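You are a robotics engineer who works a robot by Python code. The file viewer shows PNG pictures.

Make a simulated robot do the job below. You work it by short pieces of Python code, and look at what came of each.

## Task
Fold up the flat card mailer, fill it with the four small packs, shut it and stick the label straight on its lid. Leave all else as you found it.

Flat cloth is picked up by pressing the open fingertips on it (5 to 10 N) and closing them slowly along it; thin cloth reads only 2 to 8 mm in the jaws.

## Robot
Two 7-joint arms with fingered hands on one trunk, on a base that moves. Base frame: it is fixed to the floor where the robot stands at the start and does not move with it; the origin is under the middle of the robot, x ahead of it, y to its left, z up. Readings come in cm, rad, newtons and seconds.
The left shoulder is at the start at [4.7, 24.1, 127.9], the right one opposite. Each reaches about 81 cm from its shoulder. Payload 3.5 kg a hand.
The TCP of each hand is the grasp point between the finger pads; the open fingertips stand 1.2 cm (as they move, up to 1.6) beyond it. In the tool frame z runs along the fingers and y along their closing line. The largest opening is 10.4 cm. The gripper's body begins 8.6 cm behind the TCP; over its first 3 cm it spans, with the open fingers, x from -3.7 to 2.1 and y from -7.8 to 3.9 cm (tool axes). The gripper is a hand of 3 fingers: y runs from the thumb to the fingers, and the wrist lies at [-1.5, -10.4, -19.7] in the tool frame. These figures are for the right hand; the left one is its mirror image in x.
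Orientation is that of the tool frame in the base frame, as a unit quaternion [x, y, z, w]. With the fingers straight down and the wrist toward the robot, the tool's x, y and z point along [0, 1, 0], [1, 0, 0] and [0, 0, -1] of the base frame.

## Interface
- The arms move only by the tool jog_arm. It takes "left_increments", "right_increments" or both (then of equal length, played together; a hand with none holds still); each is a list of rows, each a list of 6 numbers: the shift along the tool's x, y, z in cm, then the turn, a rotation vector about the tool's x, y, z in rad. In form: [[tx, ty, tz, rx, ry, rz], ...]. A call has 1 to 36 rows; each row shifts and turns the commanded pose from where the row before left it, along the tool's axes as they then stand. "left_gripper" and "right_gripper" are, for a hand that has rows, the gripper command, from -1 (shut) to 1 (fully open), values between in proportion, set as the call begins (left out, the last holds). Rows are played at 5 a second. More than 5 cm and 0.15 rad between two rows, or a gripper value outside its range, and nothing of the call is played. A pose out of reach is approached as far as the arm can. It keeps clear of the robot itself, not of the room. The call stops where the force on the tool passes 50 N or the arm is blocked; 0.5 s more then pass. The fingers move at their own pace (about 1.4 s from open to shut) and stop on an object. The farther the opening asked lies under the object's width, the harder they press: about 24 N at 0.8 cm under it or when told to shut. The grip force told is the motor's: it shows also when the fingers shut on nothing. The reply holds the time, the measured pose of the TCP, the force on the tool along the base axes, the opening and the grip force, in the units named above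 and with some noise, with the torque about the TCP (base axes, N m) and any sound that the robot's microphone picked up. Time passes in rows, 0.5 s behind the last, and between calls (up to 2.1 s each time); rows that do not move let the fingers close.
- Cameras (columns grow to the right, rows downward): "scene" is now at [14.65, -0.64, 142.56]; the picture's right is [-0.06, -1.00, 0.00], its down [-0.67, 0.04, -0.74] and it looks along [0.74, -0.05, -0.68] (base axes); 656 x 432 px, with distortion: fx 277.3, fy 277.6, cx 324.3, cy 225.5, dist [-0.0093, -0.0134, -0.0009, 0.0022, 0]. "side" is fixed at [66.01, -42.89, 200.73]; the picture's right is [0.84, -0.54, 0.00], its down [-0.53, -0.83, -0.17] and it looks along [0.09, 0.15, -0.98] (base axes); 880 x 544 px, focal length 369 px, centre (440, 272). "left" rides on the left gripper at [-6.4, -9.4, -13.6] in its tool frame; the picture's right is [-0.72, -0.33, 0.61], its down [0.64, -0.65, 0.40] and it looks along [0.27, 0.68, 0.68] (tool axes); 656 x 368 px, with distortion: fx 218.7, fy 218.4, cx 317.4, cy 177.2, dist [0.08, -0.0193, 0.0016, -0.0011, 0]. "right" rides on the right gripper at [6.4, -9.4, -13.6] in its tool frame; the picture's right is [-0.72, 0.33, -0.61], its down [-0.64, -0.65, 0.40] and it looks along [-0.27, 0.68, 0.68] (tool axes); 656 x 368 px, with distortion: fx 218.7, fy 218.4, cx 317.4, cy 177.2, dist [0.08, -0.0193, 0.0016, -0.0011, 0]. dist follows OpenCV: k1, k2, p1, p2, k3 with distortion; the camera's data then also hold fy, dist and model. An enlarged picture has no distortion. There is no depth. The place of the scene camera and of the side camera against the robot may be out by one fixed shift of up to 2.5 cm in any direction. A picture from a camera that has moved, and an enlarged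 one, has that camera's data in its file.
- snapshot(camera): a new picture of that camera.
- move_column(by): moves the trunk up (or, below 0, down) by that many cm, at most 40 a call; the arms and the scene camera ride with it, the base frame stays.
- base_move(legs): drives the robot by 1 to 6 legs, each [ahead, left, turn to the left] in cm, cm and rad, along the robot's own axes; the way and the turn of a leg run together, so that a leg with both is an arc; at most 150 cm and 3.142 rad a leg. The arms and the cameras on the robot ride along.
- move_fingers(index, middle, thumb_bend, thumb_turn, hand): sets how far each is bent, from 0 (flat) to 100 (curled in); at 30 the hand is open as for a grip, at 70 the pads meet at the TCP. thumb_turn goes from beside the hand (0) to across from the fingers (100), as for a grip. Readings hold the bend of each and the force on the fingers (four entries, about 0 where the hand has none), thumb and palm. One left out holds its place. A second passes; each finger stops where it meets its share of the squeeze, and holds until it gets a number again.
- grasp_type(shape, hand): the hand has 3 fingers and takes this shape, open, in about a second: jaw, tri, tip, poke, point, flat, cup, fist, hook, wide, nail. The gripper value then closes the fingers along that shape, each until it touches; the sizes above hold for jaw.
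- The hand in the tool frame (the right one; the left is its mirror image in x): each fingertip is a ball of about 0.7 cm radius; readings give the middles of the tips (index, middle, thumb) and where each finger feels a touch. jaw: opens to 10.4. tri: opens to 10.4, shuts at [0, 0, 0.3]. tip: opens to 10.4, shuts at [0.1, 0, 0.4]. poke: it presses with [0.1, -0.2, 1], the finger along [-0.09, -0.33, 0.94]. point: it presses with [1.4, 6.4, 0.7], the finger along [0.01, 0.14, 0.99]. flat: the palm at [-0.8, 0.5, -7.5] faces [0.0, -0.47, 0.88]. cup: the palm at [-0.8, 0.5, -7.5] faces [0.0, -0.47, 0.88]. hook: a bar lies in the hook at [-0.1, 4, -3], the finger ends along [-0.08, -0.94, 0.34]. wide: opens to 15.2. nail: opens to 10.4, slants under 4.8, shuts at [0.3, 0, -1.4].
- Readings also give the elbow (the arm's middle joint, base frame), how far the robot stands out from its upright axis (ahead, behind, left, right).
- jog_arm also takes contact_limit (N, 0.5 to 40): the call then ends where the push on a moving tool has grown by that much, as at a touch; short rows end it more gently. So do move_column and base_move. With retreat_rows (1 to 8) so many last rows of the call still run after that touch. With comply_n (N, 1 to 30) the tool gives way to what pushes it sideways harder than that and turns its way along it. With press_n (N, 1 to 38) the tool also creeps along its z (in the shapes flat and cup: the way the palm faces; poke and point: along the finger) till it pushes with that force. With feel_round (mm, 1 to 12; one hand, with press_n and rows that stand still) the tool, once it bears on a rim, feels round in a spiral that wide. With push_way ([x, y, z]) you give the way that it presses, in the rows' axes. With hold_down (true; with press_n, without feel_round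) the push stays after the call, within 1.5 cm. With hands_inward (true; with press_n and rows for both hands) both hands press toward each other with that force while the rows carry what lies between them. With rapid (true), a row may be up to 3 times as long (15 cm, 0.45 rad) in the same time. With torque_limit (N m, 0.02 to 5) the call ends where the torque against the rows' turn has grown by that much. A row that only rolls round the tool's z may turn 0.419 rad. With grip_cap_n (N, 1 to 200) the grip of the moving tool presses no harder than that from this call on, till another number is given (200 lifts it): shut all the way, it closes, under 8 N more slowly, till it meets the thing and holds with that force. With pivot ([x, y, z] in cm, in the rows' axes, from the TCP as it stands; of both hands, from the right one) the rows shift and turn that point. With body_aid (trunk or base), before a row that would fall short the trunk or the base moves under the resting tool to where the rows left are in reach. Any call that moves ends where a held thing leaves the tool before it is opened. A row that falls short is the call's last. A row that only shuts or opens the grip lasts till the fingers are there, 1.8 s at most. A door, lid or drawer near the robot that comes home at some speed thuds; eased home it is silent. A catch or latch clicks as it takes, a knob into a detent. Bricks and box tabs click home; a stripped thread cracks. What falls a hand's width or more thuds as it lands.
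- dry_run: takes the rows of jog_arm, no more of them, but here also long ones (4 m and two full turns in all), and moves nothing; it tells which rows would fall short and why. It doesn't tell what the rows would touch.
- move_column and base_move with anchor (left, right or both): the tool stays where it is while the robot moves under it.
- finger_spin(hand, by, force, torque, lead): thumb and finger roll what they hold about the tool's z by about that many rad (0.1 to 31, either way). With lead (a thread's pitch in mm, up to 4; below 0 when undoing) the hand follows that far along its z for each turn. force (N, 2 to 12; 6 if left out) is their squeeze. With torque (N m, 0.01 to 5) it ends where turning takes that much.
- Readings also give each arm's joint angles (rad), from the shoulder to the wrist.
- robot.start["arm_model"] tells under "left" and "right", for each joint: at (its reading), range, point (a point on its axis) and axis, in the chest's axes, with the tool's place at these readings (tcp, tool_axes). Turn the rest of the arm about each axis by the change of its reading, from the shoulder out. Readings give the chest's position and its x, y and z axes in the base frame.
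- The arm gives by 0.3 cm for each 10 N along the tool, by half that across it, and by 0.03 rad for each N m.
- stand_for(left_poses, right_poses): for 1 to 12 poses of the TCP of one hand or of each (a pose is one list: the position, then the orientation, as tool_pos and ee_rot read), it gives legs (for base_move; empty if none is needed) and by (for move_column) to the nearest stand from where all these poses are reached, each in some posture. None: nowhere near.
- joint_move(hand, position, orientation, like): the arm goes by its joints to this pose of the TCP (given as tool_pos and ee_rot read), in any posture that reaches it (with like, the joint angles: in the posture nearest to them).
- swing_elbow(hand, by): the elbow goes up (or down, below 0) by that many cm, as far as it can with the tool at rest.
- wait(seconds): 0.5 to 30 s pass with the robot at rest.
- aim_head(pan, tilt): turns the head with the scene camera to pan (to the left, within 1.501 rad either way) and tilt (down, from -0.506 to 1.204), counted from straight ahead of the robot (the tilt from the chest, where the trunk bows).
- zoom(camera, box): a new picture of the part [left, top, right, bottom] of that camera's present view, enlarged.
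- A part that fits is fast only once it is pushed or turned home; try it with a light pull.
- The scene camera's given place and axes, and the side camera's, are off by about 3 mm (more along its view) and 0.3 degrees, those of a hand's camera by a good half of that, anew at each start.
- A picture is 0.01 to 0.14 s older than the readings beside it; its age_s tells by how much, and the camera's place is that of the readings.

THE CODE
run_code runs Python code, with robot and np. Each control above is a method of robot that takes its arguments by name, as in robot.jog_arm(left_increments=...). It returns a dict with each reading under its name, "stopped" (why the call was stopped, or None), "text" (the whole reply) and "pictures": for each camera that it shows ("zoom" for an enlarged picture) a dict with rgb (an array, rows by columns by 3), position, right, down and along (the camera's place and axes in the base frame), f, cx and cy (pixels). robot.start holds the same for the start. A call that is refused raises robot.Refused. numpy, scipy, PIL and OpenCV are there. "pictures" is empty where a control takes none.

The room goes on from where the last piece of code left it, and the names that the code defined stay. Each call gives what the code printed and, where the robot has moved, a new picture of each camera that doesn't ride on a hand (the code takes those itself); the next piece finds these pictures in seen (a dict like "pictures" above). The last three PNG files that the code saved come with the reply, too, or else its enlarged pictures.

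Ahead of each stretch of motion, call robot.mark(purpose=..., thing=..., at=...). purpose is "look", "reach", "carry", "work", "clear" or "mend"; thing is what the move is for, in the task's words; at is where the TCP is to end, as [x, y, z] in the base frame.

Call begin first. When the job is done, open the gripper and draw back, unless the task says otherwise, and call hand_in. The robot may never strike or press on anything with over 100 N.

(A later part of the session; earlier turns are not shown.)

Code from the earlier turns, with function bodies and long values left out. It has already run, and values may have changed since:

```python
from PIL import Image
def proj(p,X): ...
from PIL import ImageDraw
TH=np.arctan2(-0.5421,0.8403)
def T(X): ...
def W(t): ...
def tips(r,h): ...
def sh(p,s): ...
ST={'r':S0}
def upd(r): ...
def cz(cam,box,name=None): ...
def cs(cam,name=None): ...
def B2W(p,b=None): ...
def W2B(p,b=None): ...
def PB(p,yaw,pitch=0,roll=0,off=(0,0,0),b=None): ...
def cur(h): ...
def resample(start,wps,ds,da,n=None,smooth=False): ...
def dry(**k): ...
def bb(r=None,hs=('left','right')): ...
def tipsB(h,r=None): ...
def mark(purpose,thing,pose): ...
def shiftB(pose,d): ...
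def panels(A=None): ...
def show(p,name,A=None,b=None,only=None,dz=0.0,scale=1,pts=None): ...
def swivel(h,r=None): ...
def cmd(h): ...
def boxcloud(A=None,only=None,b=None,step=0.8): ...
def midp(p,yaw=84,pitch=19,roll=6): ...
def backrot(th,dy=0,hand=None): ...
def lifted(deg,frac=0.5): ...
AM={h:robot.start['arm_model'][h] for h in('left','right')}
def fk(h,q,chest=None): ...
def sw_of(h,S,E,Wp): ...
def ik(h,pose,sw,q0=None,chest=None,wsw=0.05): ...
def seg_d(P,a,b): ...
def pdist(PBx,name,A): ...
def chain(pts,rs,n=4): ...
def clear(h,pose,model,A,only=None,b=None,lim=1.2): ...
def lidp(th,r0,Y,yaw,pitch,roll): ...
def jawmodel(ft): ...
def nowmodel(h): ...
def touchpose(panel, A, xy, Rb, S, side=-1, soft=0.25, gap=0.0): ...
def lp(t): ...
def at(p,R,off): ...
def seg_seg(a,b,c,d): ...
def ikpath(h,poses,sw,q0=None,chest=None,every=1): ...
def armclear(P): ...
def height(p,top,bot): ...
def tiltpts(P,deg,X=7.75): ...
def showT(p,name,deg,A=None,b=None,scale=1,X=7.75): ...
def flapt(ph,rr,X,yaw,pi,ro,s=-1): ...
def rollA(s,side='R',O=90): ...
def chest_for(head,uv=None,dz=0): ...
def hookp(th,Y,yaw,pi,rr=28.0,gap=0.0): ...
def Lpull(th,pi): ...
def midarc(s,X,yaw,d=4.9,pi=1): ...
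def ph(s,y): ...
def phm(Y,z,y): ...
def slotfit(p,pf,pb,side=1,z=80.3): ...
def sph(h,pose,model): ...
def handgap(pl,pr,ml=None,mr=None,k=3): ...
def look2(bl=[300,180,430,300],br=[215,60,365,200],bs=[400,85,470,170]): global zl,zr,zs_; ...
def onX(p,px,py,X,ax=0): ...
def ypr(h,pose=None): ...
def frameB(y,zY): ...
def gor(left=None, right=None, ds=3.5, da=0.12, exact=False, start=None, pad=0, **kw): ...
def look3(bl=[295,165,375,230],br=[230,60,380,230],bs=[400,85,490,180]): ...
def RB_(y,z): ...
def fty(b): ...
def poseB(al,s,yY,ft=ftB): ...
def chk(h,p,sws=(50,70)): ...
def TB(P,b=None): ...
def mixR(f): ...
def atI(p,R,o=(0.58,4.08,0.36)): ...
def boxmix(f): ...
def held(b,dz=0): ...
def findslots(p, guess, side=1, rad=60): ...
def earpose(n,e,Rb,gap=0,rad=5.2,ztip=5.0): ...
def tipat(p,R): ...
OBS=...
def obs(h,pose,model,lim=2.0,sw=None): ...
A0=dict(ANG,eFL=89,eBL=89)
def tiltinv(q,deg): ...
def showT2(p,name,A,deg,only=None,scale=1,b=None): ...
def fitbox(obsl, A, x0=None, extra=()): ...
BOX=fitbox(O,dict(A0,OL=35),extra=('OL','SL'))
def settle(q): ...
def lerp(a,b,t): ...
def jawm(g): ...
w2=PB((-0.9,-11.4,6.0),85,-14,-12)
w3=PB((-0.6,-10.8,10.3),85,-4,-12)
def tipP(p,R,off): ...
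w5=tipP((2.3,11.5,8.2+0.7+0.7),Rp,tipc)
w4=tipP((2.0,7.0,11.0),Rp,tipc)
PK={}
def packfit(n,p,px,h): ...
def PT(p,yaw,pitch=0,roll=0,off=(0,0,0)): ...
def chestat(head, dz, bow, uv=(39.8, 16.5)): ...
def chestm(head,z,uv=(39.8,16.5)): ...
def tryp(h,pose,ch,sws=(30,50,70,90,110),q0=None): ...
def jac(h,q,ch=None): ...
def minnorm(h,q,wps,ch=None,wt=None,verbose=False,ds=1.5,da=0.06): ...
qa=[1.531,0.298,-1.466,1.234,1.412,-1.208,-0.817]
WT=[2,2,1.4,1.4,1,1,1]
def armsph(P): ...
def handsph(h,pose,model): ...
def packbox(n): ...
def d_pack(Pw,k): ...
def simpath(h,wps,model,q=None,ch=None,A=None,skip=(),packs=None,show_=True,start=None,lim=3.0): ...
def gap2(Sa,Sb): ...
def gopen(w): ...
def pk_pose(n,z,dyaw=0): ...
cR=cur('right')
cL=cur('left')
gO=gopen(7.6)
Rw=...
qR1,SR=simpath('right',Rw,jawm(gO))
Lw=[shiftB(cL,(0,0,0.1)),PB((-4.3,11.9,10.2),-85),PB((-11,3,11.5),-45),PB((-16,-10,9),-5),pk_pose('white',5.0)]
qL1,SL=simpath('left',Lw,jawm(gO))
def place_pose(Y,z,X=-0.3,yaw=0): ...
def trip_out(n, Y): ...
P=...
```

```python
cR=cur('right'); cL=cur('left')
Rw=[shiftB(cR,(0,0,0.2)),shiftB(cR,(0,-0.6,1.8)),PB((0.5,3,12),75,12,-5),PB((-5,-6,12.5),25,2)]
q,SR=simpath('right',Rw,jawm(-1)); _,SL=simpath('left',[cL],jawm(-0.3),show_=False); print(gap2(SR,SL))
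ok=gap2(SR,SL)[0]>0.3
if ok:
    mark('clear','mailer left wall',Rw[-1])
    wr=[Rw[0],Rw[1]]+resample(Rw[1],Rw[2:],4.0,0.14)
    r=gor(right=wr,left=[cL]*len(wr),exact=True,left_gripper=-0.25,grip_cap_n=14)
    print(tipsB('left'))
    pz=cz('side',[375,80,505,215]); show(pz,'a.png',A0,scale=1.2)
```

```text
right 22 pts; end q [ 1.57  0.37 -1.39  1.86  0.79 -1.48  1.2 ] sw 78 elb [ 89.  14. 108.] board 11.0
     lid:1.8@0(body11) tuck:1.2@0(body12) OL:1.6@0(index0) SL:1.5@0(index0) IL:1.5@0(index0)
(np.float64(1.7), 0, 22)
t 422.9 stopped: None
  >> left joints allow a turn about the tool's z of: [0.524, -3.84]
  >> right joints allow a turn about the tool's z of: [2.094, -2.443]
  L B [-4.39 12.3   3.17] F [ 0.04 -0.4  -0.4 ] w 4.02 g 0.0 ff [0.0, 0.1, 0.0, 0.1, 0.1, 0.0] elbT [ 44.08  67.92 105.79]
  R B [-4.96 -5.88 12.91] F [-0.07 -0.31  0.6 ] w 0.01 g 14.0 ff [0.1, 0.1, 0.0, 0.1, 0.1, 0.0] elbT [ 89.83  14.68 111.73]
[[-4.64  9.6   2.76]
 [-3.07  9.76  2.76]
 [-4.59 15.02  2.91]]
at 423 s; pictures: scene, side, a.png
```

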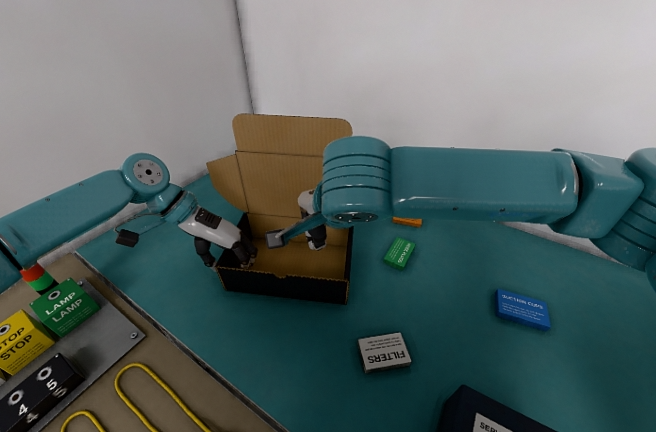

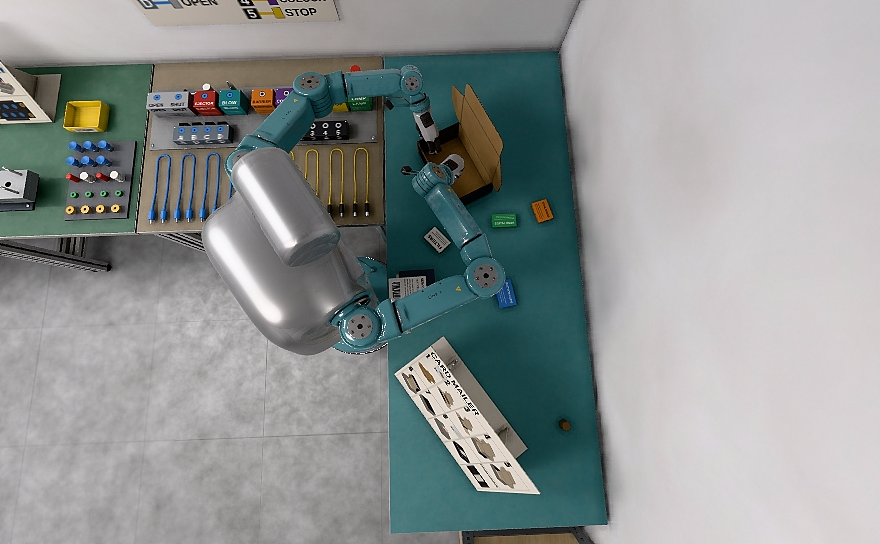

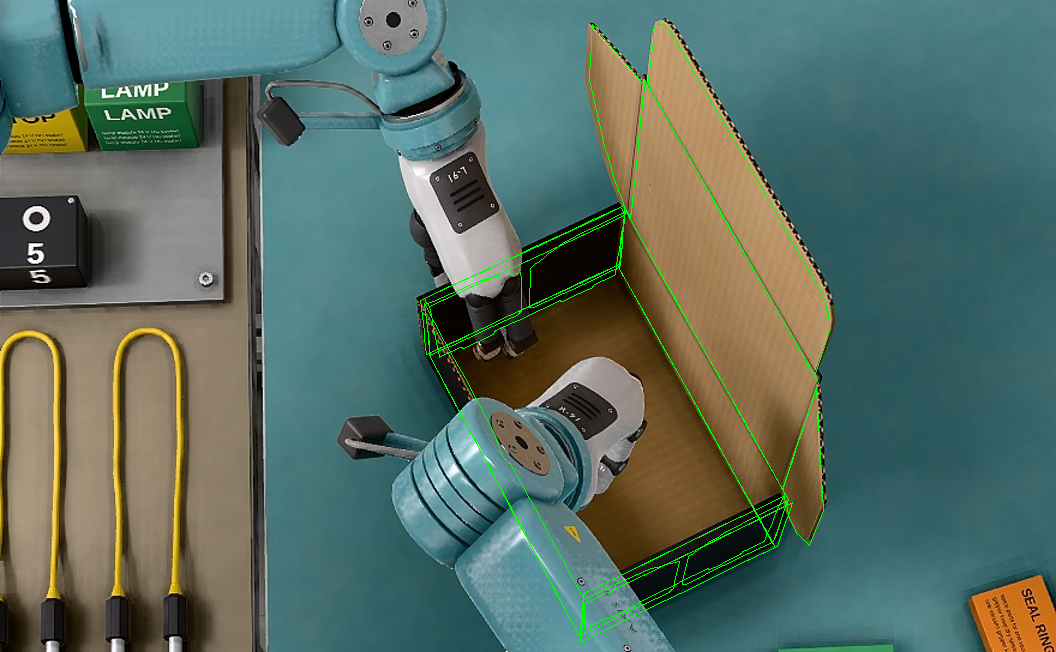

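```python
mark('reach','small packs',cur('right'))
r=upd(robot.move_column(by=13.7,anchor='right')); bb(r); print(r['chest position'],r['chest axes'],swivel('right'))
print(T(r['left_tool_pos']))
if r['stopped'] is None and W2B(r['left_tool_pos'])[2]>12:
    x,y,th=r['robot x, y, heading']; dth=np.radians(58)+TH-th
    r=upd(robot.base_move(legs=[[0,0,float(dth)]],anchor='right')); bb(r)
    print(r['robot x, y, heading'],T([*r['robot x, y, heading'][:2],0]),r['chest position'],swivel('right'),r['right_joint angles'],T(r['left_tool_pos']))
```

```text
t 425.5 stopped: None
  L B [-4.39 12.03 16.69] F [0.04 0.61 0.1 ] w 4.02 g 0.1 ff [0.1, 0.1, 0.0, 0.0, 0.0, 0.0] elbT [ 46.91  60.84 116.12]
  R B [-5.14 -5.99 12.67] F [-0.35 -0.54  0.1 ] w 0.01 g 13.6 ff [0.0, 0.1, 0.0, 0.0, 0.0, 0.0] elbT [ 85.06  13.77 119.24]
[45.54, -7.41, 126.9] [[0.9927, 0.0886, -0.0819], [-0.0889, 0.996, 0.0001], [0.0816, 0.0072, 0.9966]] 91.01904304350556
[75.39 65.36 96.69]
t 428.9 stopped: None
  L B [-17.18  29.1   16.83] F [0.3  0.03 0.5 ] w 4.02 g 0.1 ff [0.1, 0.0, 0.0, 0.0, 0.1, 0.0] elbT [ 30.8   60.46 116.15]
  R B [-5.15 -5.95 12.76] F [ 0.29 -0.87 -0.6 ] w 0.01 g 14.3 ff [0.1, 0.0, 0.0, 0.0, 0.0, 0.1] elbT [ 91.22  16.51 119.66]
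[42.6, -7.3, 0.44] [39.75 16.96  0.  ] [45.25, -6.33, 126.94] 92.29807351062095 [1.363, 0.792, -1.717, 1.951, 0.538, -1.244, 1.527] [56.28 74.83 96.83]
at 429 s; pictures: scene, side
```

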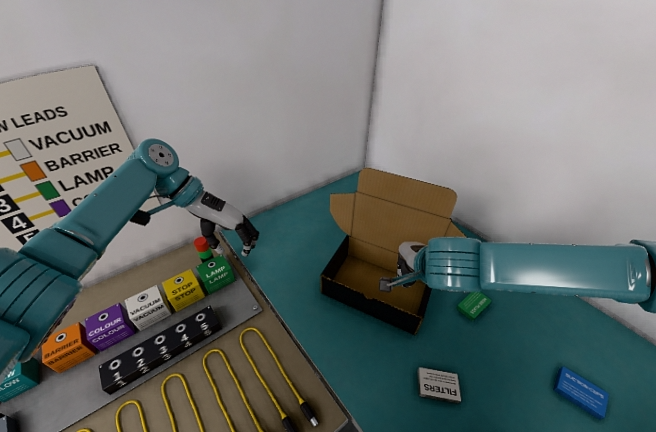

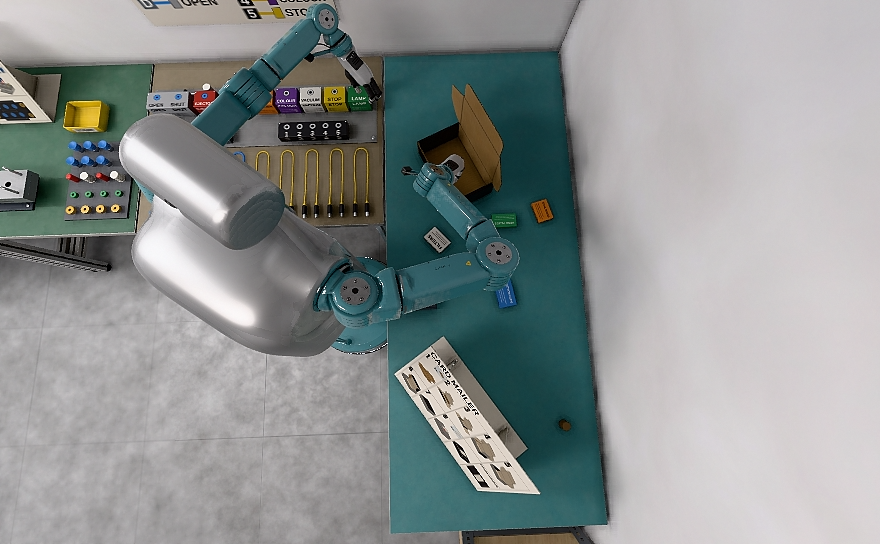

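```python
ps=cs('scene')
def pk_corners(k,top=True):
    a=np.radians(k['yaw']); e1=np.array([np.cos(a),np.sin(a)]); e2=np.array([-e1[1],e1[0]])
    return np.array([W([*(k['c']+sx*e1*k['w']/2+sy*e2*k['l']/2),80+k.get('z0',0)+(k['h'] if top else 0)]) for sx,sy in((-1,-1),(1,-1),(1,1),(-1,1))])
def showpk(p,name,scale=1,A=None,only=('x',)):
    show(p,name,A or A0,only=list(only) if only else None,scale=scale); I=Image.open(name); d=ImageDraw.Draw(I)
    for n,k in PK.items():
        X=pk_corners(k)
        if ((X-p['position'])@p['along']<1).any(): continue
        q=(proj(p,X)+0.5)*scale-0.5; d.line([tuple(x) for x in np.vstack([q,q[:1]])],fill=(255,0,0))
    I.save(name)
p1=cz('scene',[400,270,640,430]); showpk(p1,'a.png',1.5)
p2=cz('scene',[290,160,500,340]); showpk(p2,'b.png',1.5,only=None)
cR=cur('right')
Rw=[PB((-5,-16,11.5),8),PB((-5,-34,8.5),-10),pk_pose('blue',4.5)]
q,_=simpath('right',Rw,jawm(gO)); dry(right=Rw+[pk_pose('blue',1.35)]);
```

```text
right 27 pts; end q [ 1.14  1.62 -1.97  2.02  0.2  -0.87  2.03] sw 128 elb [ 89.  -7. 125.] board 14.4
     wR:2.6@6(middle4) blue:2.4@26(middle0)
13 rows: every row is in reach
right fingertips at the last pose, as now bent (base frame): [[93.0, -41.7, 80.9], [92.3, -43.2, 81.0], [92.3, -42.3, 81.2]]
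at 429 s; pictures: scene, side, a.png, b.png
```

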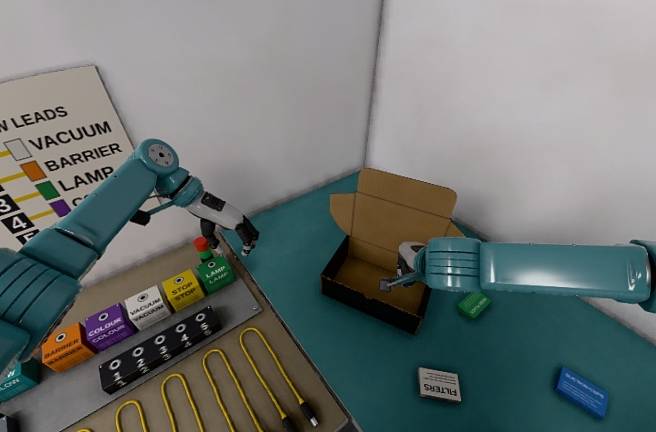

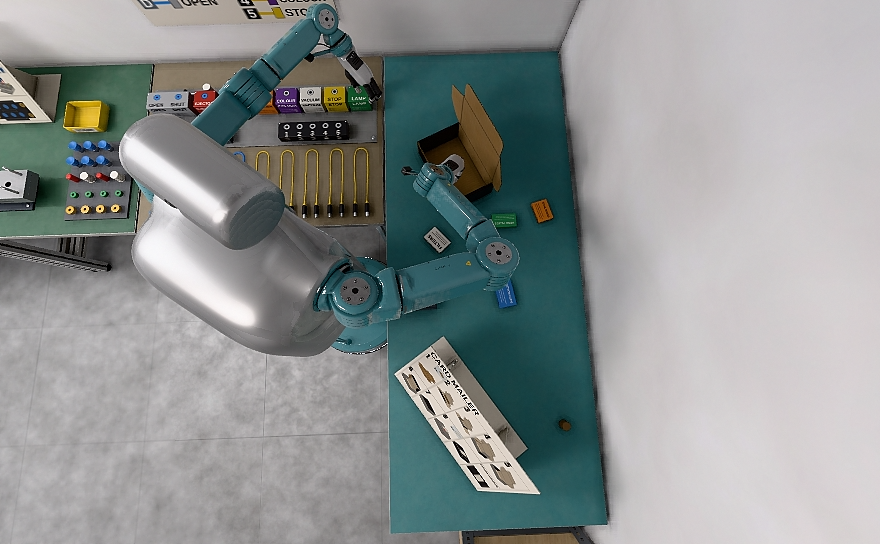

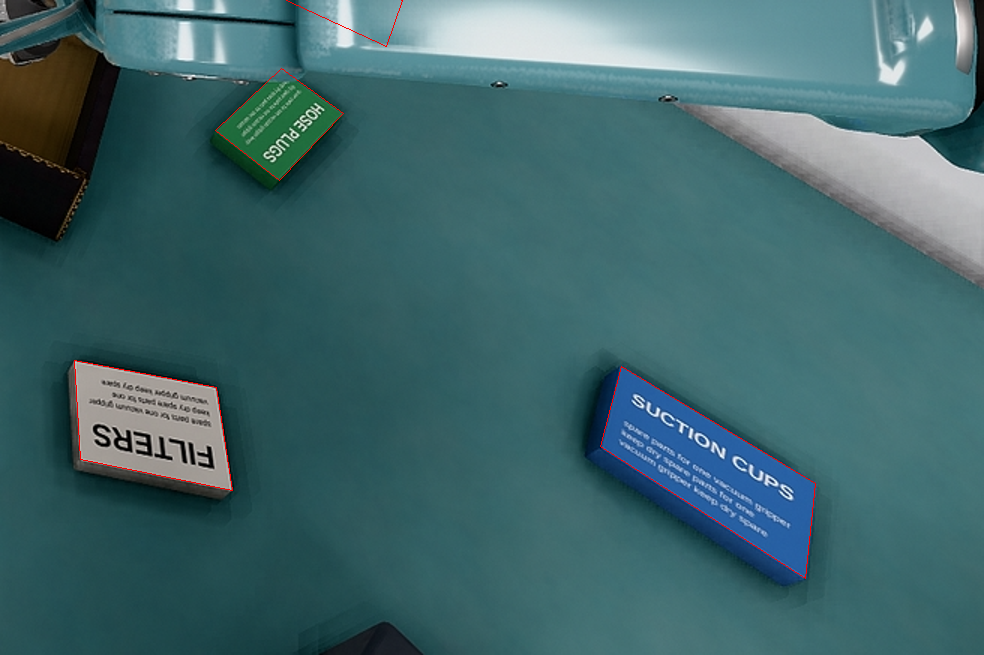

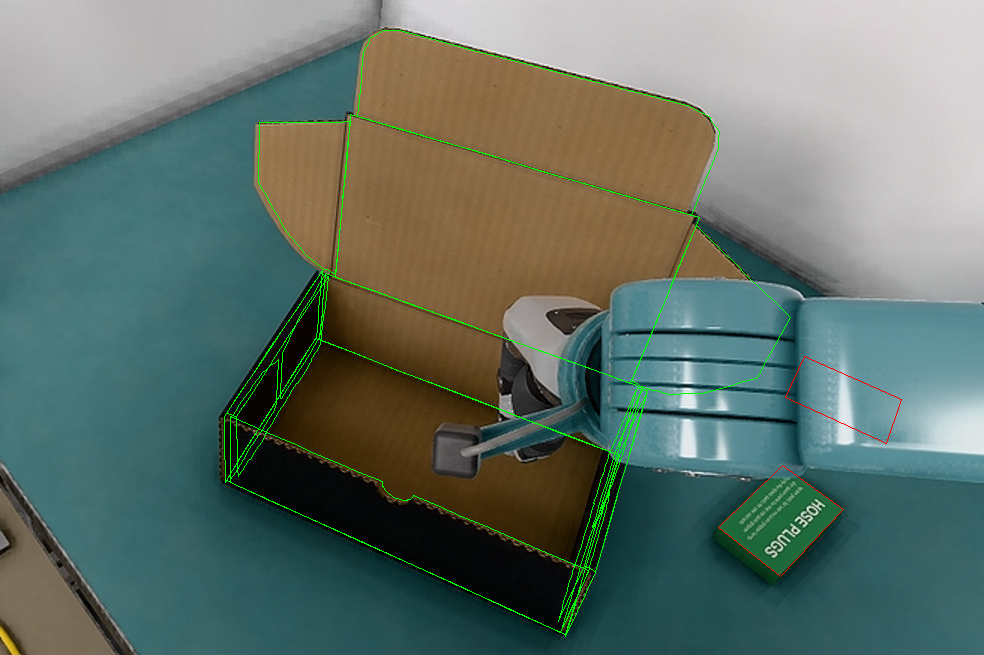

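```python
mark('reach','blue pack',pk_pose('blue',1.35))
def armnow(h='right'):
    p,R,P=fk(h,ST['r'][h+'_joint angles']); print('   arm',h,'q',ST['r'][h+'_joint angles'],'sw',round(swivel(h)),'elb',T(P[3]).round(0),'board/disp',armclear(P)); return armclear(P)[0]
W1=[PB((-5,-16,11.5),8),PB((-5,-31,9),-8)]
simpath('right',W1,jawm(gO))
r=gor(right=W1,ds=4.2,da=0.14,right_gripper=float(gO),grip_cap_n=14); armnow()
q,_=simpath('right',[pk_pose('blue',4.0),pk_pose('blue',1.35)],jawm(gO),skip=('teal','table'))
```

```text
right 17 pts; end q [ 1.23  1.4  -1.84  2.2   0.38 -1.22  1.92] sw 108 elb [ 91.  -1. 123.] board 18.2
     wR:2.6@6(middle4)
t 430.7 stopped: None
  >> right joints allow a turn about the tool's z of: [1.571, -0.873]
  L B [-17.19  29.09  16.84] F [ 0.42  0.75 -0.6 ] w 4.02 g 0.1 ff [0.0, 0.0, 0.0, 0.1, 0.0, 0.1] elbT [ 31.05  60.56 116.38]
  R B [ -5.09 -30.92   8.91] F [-0.04 -0.61 -0.3 ] w 7.64 g 0.1 ff [0.0, 0.1, 0.1, 0.0, 0.0, 0.0] elbT [ 91.21  -1.66 122.5 ]
   arm right q [1.126, 1.401, -1.726, 2.197, 0.367, -1.22, 1.904] sw 107 elb [ 91.  -2. 122.] board/disp (17.9, 22.2)
right 12 pts; end q [ 0.99  1.53 -1.91  1.92  0.12 -0.84  2.15] sw 132 elb [ 90.  -5. 124.] board 14.0
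     blue:1.1@11(middle0)
at 431 s; pictures: scene, side
```

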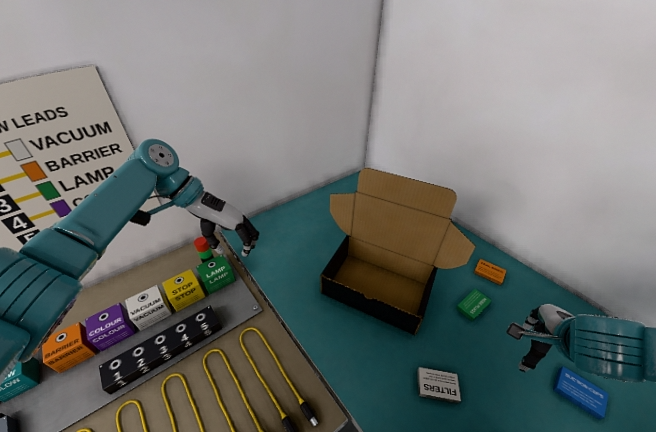

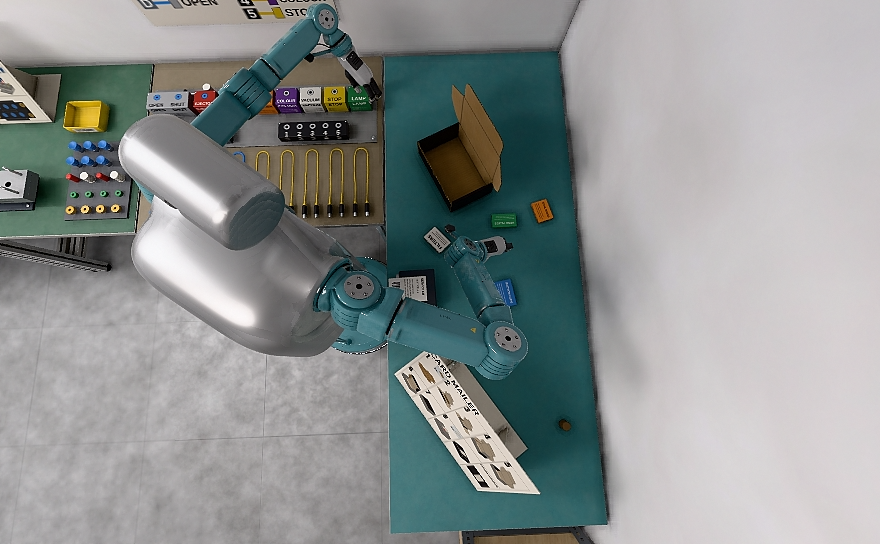

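```python
pz=cz('side',[375,80,505,215]); ps=cz('scene',[290,160,500,340])
print(ST['r']['right_fingertips'])
r=gor(right=[pk_pose('blue',4.2),pk_pose('blue',1.55)],ds=3.6,da=0.14); armnow()
print(np.array([T(x) for x in tips(r,'right')]))
r=upd(robot.jog_arm(right_increments=[[0]*6]*4,right_gripper=-1,grip_cap_n=14)); bb(r,('right',))
print(np.array([T(x) for x in tips(r,'right')]))
show(pz,'a.png',A0,scale=1.5); show(ps,'b.png',A0,only=['x'],scale=1.5)
p3=cs('right'); showpk(p3,'c.png',1.5)
```

```text
[[0.6, 4.5, 0.44], [-1.09, 4.52, 0.42], [0.04, -4.64, 0.26]]
t 432.2 stopped: None
  >> right joints allow a turn about the tool's z of: [1.92, -0.698]
  L B [-17.17  29.1   16.83] F [0.37 0.34 0.2 ] w 4.02 g 0.1 ff [0.0, 0.0, 0.0, 0.0, 0.0, 0.0] elbT [ 31.05  60.56 116.38]
  R B [ -4.79 -44.42   1.51] F [ 0.76  0.38 -0.5 ] w 7.64 g 0.1 ff [0.1, 0.0, 0.0, 0.0, 0.0, 0.0] elbT [ 89.75  -5.66 123.58]
   arm right q [0.918, 1.534, -1.829, 1.93, 0.12, -0.843, 2.149] sw 132 elb [ 90.  -6. 124.] board/disp (13.9, 18.4)
[[104.73  16.33  81.06]
 [105.11  14.68  81.08]
 [ 95.92  13.83  81.26]]
t 434.0 stopped: None
  >> right joints allow a turn about the tool's z of: [1.92, -0.698]
  R B [ -4.82 -44.43   1.52] F [ 0.08  0.21 -0.2 ] w 4.84 g 14.1 ff [8.0, 5.5, 0.0, 0.0, 13.3, 0.1] elbT [ 89.75  -5.66 123.58]
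[[103.39  15.98  81.13]
 [103.66  14.36  81.06]
 [ 97.26  14.12  81.32]]
at 434 s; pictures: scene, side, a.png, b.png, c.png
```

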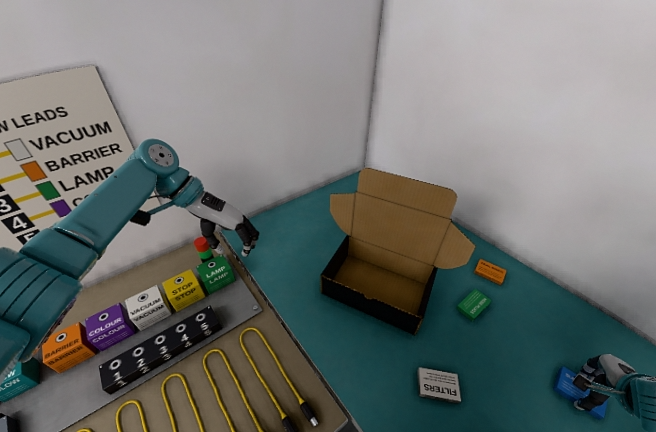

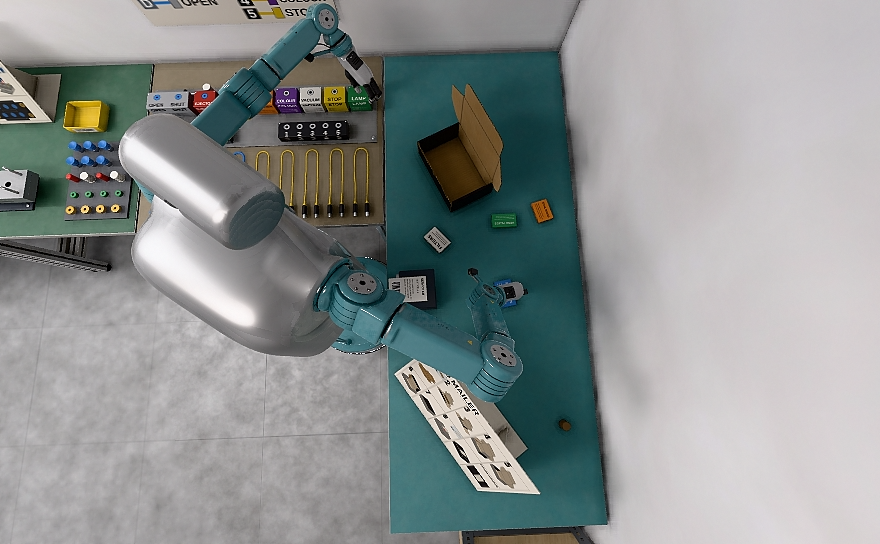

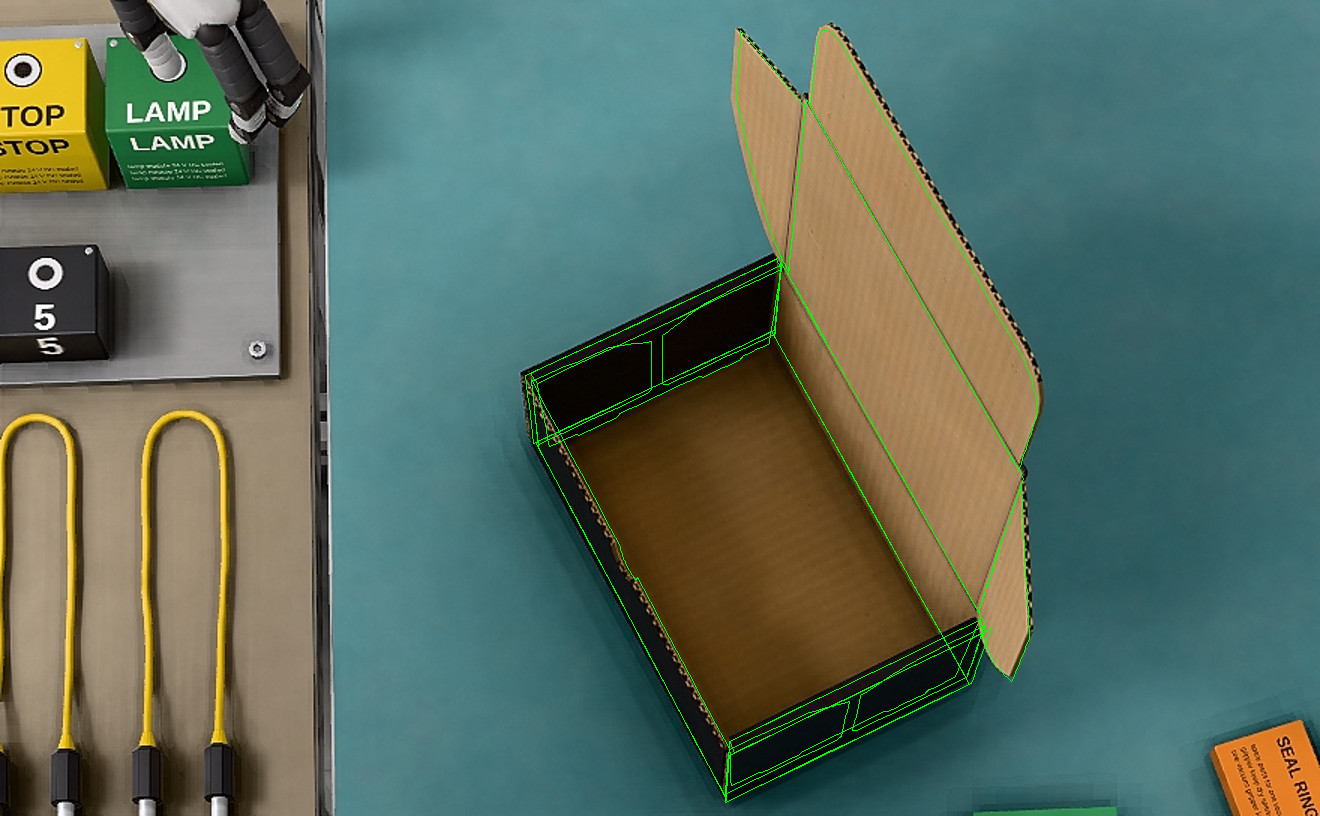

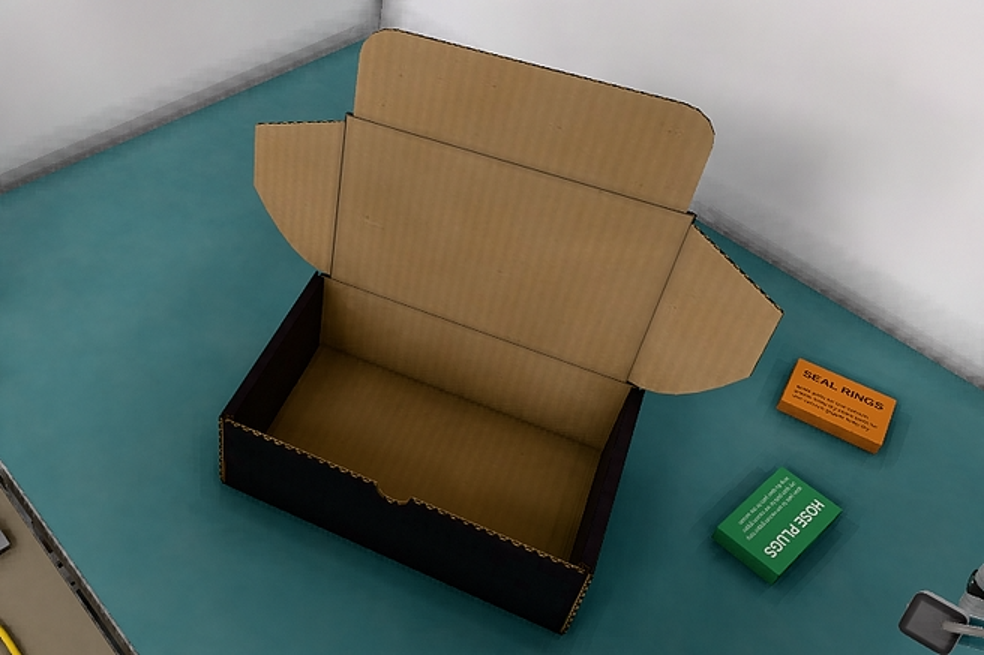

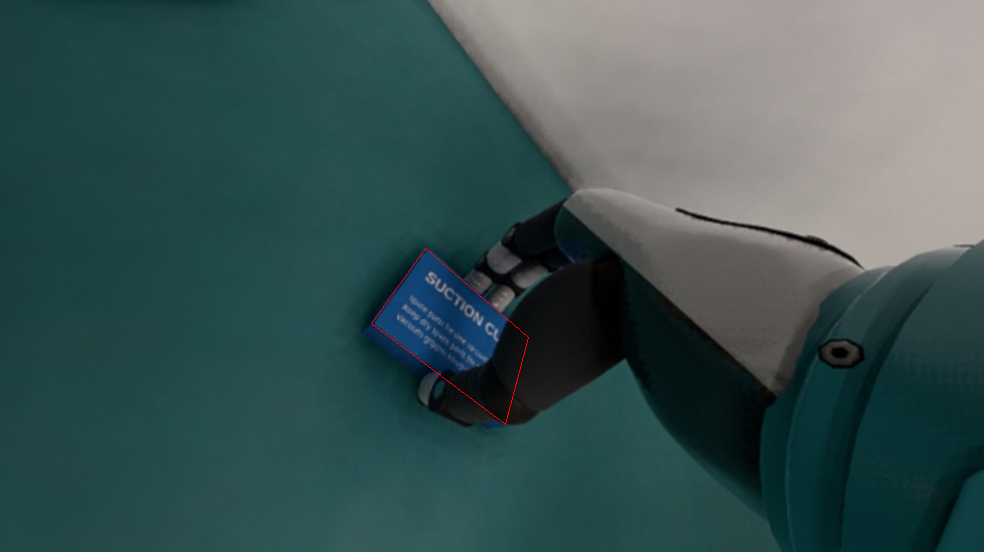

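```python
k=1.5
ob=[(pz,'F',-15.15,11.75,526/k,376/k),(pz,'F',-15.15,-11.75,725/k,742/k),(pz,'lid',30.1,10.95,805/k,97/k),(pz,'lid',30.1,-10.95,1021/k,469/k),(pz,'lid',15.15,-10.95,976/k,614/k),
    (ps,'lid',30.1,10.95,348/k,116/k),(ps,'lid',30.1,-10.95,692/k,216/k),(ps,'lid',15.15,10.95,330/k,276/k),(ps,'lid',15.15,-10.95,630/k,382/k),(ps,'F',-15.15,11.75,226/k,418/k),(ps,'F',-15.15,-11.75,586/k,568/k)]
b=fitbox(ob,A0,extra=('lid',)); BOX.update(b)
def carry_w(n,Y,z):
    a=pk_pose(n,4.5)
    mid={'blue':[PB((-5,-30,9.5),-8),PB((-4.5,-17,11.3),-2)],'white':[PB((-14,-16,9.5),14),PB((-9,-11,11.4),8)],
         'green':[PB((0,-22,9.5),52),PB((-3.5,-15,11.4),28)],'orange':[PB((11,-30,8),-8),PB((1,-27,10.3),-3),PB((-4,-17,11.4),0)]}[n]
    return [a]+mid+[PB((-1.5,Y-1.5,11.3),0),PB((-0.35,Y,8.5),0),PB((-0.35,Y,z+0.6),0)]
Wc=carry_w('blue',4.7,1.85)
simpath('right',Wc,nowmodel('right'),skip=('teal','table','blue','base'))
mark('carry','blue pack',PB((-0.35,4.7,1.85),0))
r=gor(right=Wc,ds=4.0,da=0.14); armnow()
p3=cs('right'); showpk(p3,'c.png',1.5,only=None); p2=cz('scene',[290,160,500,340]); showpk(p2,'b.png',1.5)
```

```text
res 0.29 u,v,a,roll [84.63 56.72] [26.68 -0.41] {'lid': np.float64(-0.5)}
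right 42 pts; end q [ 1.15  0.18 -1.56  1.    0.5  -1.22  1.66] sw 81 elb [ 79.  29. 112.] board 14.2
     F:0.9@41(thumb4) B:1.1@41(middle4) lid:1.1@39(middle4) OR:2.4@25(middle0) SR:2.3@25(middle0) IR:2.4@25(middle0) wR:2.6@22(middle4)
t 437.8 stopped: None
  >> right joints allow a turn about the tool's z of: [0.524, -1.047]
  L B [-17.2   28.9   16.86] F [-0.77 -0.28 -0.9 ] w 4.02 g 0.0 ff [0.0, 0.0, 0.1, 0.1, 0.1, 0.0] elbT [ 30.97  60.85 116.45]
  R B [-0.61  4.93  2.46] F [-1.18 -0.23 -0.5 ] w 4.75 g 13.9 ff [7.9, 5.6, 0.0, 0.0, 13.5, 0.1] elbT [ 79.39  29.59 113.13]
   arm right q [1.189, 0.176, -1.649, 0.998, 0.559, -1.208, 1.707] sw 85 elb [ 79.  30. 113.] board/disp (24.9, 26.7)
at 438 s; pictures: scene, side, c.png, b.png
```

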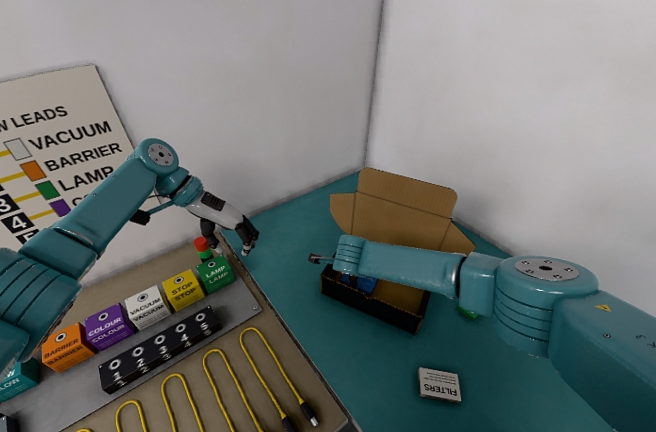

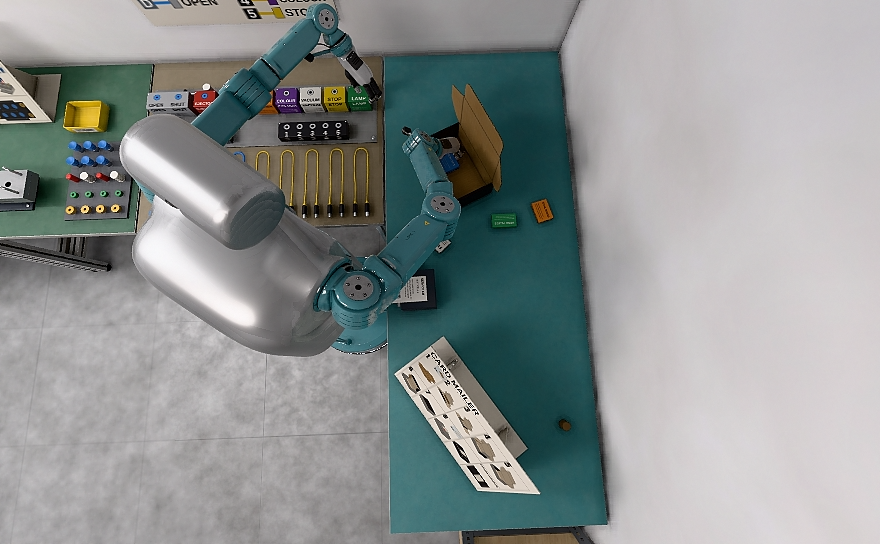

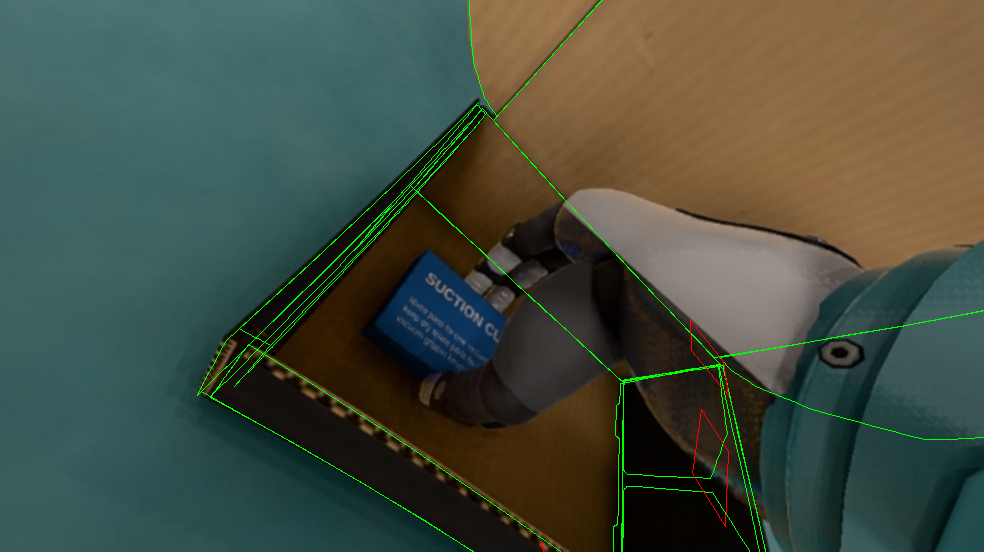

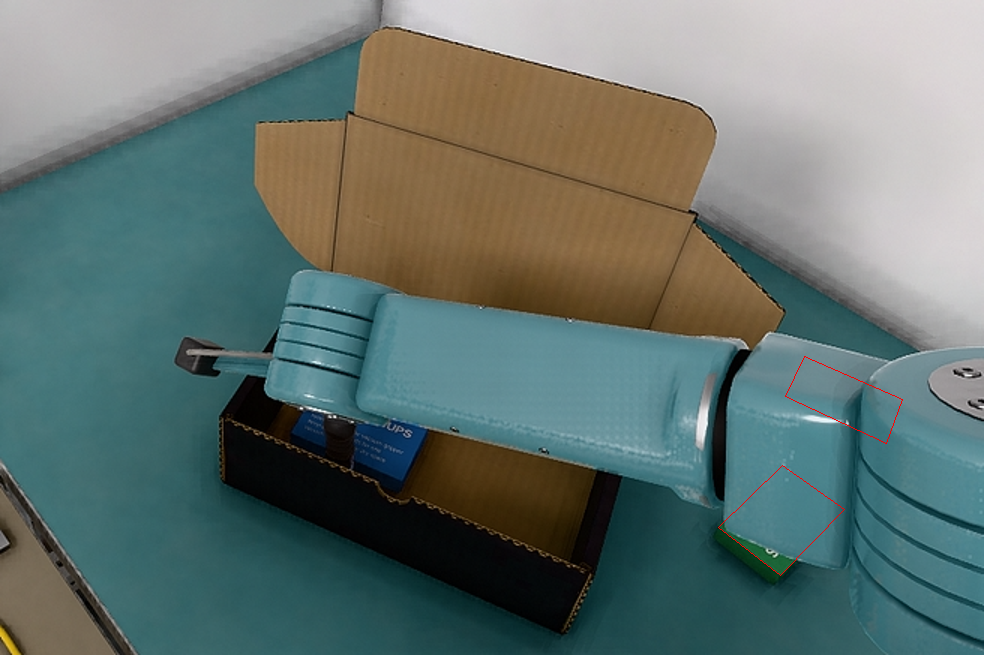

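```python
r=gor(right=[PB((-0.2,4.6,1.8),0)],ds=0.7)
def leave_w(n,Y,z):
    w=carry_w(n,Y,z)
    return [PB((-0.3,Y,z+0.1),0)]*2+resample(PB((-0.3,Y,z+0.1),0),[PB((-0.45,Y,8.5),0),PB((-1.7,Y-1.5,11.0),0)],3.6,0.14)
mark('clear','blue pack',PB((-1.7,3.2,11),0))
w=leave_w('blue',4.6,1.8)
r=gor(right=w,exact=True,right_gripper=float(gopen(6.3)))
PK['blue'].update(c=T(B2W((-0.2,4.7,0)))[:2],yaw=np.degrees(BOX['a']),z0=0.3)
p3=cs('right'); showpk(p3,'c.png',1.5,only=None)
Ww=[PB((-4,-4,11.4),4),PB((-9,-11,11.4),8),PB((-14,-16,9.5),14),pk_pose('white',4.5),pk_pose('white',1.55)]
simpath('right',Ww,jawm(gopen(7.2)),skip=('teal','table'))
```

```text
t 438.4 stopped: None
  >> right joints allow a turn about the tool's z of: [0.524, -1.047]
  L B [-17.2   28.91  16.84] F [0.09 0.11 0.8 ] w 4.02 g 0.1 ff [0.0, 0.0, 0.1, 0.0, 0.0, 0.1] elbT [ 30.88  60.55 116.19]
  R B [-0.41  4.84  1.87] F [-0.22  0.18  0.3 ] w 4.75 g 13.7 ff [7.8, 5.8, 0.1, 0.0, 13.7, 0.1] elbT [ 79.22  29.65 113.05]
t 439.9 stopped: None
  >> right joints allow a turn about the tool's z of: [0.873, -1.222]
  L B [-17.19  28.88  16.84] F [ 0.21 -0.08  0.4 ] w 4.02 g 0.0 ff [0.1, 0.0, 0.0, 0.1, 0.0, 0.0] elbT [ 31.26  60.46 116.74]
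  R B [-1.59  3.17 10.97] F [ 0.65 -0.43 -0.5 ] w 6.26 g 0.1 ff [0.1, 0.0, 0.0, 0.1, 0.1, 0.1] elbT [ 83.93  27.71 117.5 ]
right 22 pts; end q [ 1.07  0.97 -2.    2.19  0.04 -1.32  1.99] sw 102 elb [ 91.   9. 115.] board 16.8
     F:1.6@13(index0) lid:2.3@0(middle4) OR:1.4@13(index0) SR:1.5@13(index0) IR:1.7@13(index0) white:1.1@21(index0) jlim:1.9@15(q4)
at 440 s; pictures: scene, side, c.png
```

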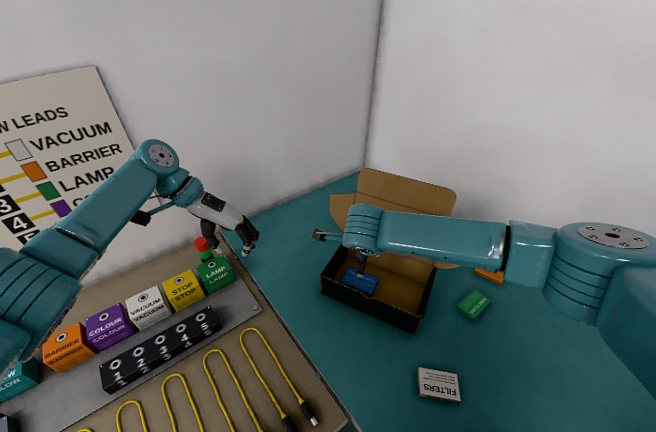

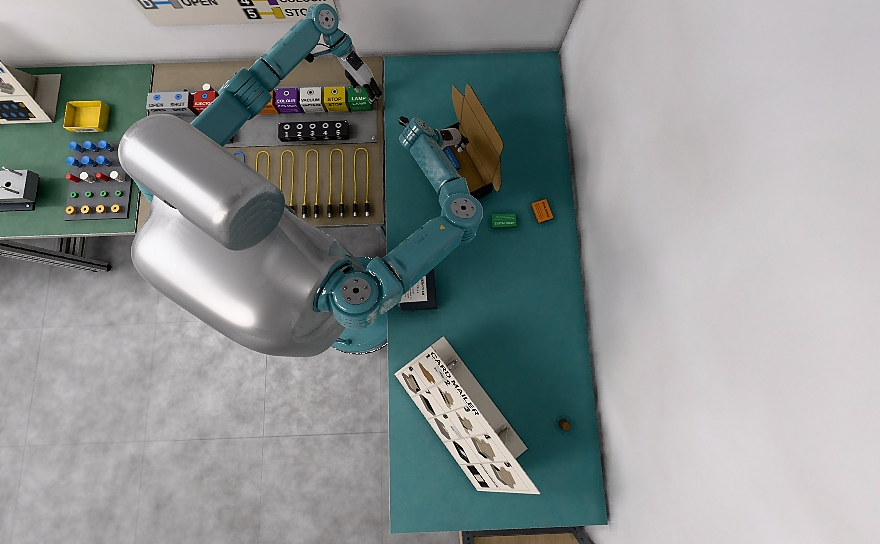

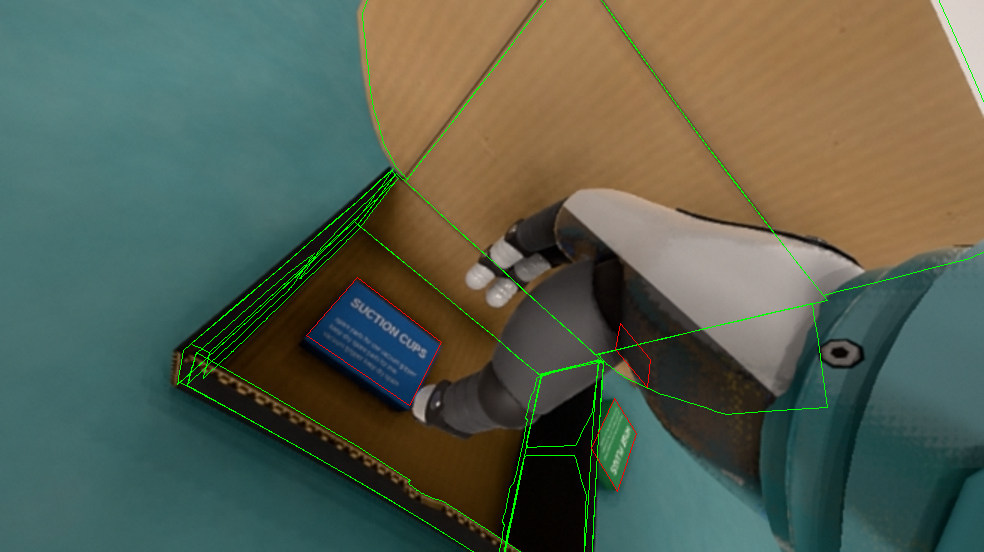

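```python
def fetch(n,Wout,Y,zg,zbase):
    k=PK[n]
    mark('reach',n+' pack',pk_pose(n,zg))
    r=gor(right=Wout+[pk_pose(n,zg+2.9),pk_pose(n,zg)],ds=4.0,da=0.14,right_gripper=float(gopen(k['w']+2.2))); c=armnow()
    if r['stopped'] or np.linalg.norm(np.array(r['right_tool_pos'])-pk_pose(n,zg)[0])>0.6: print('OFF'); return False
    r=upd(robot.jog_arm(right_increments=[[0]*6]*3,right_gripper=-1,grip_cap_n=14)); bb(r,('right',))
    if abs(r['right_gripper_width']-k['w']+0.5)>0.6 or r['right_grasp_force']<8: print('GRIP?'); return False
    zg=W2B(r['right_tool_pos'])[2]; z=zg+zbase
    w=carry_w(n,Y,z)[:-2]+[PB((-0.25,Y,8.5),0),PB((-0.2,Y,z+0.7),0)]
    rows=resample(cmd('right'),w,4.0,0.14)+[PB((-0.2,Y,z),0)]
    mark('carry',n+' pack',rows[-1])
    r=gor(right=rows,exact=True); armnow()
    return z
zz=fetch('white',[PB((-4,-4,11.5),4),PB((-9,-11,11.6),8),PB((-14.5,-16.5,10),14)],-4.8,1.55,0.3)
p3=cs('right'); showpk(p3,'c.png',1.5,only=None); p2=cz('scene',[290,160,500,340]); showpk(p2,'b.png',1.5)
```

```text
t 442.1 stopped: None
  >> right joints allow a turn about the tool's z of: [1.396, -1.396]
  L B [-17.21  28.9   16.86] F [-0.1  -0.01 -0.1 ] w 4.02 g 0.1 ff [0.0, 0.1, 0.1, 0.0, 0.0, 0.1] elbT [ 30.89  60.68 116.52]
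  R B [-16.1  -18.76   1.63] F [-0.05 -0.51 -0.4 ] w 7.17 g 0.1 ff [0.1, 0.0, 0.1, 0.1, 0.1, 0.0] elbT [ 91.04   8.41 115.  ]
   arm right q [1.03, 0.976, -1.943, 2.196, 0.04, -1.337, 1.96] sw 100 elb [ 91.   8. 115.] board/disp (16.3, 14.3)
t 444.0 stopped: None
  >> right joints allow a turn about the tool's z of: [1.396, -1.396]
  R B [-16.08 -18.74   1.63] F [ 0.37  0.34 -0.3 ] w 4.37 g 14.3 ff [8.6, 5.0, 0.0, 0.1, 13.6, 0.0] elbT [ 91.04   8.41 115.  ]
t 446.4 stopped: None
  >> right joints allow a turn about the tool's z of: [1.222, -1.047]
  L B [-17.2   28.92  16.85] F [-0.1  -0.01  0.1 ] w 4.02 g 0.1 ff [0.1, 0.0, 0.1, 0.0, 0.0, 0.0] elbT [ 31.1   60.64 116.43]
  R B [-0.27 -4.86  2.  ] F [0.36 1.35 0.1 ] w 4.33 g 14.2 ff [8.4, 5.1, 0.1, 0.0, 13.4, 0.1] elbT [ 86.01  22.48 113.73]
   arm right q [1.173, 0.515, -1.693, 1.41, 0.499, -1.243, 1.808] sw 90 elb [ 86.  22. 114.] board/disp (22.0, 24.2)
at 446 s; pictures: scene, side, c.png, b.png
```

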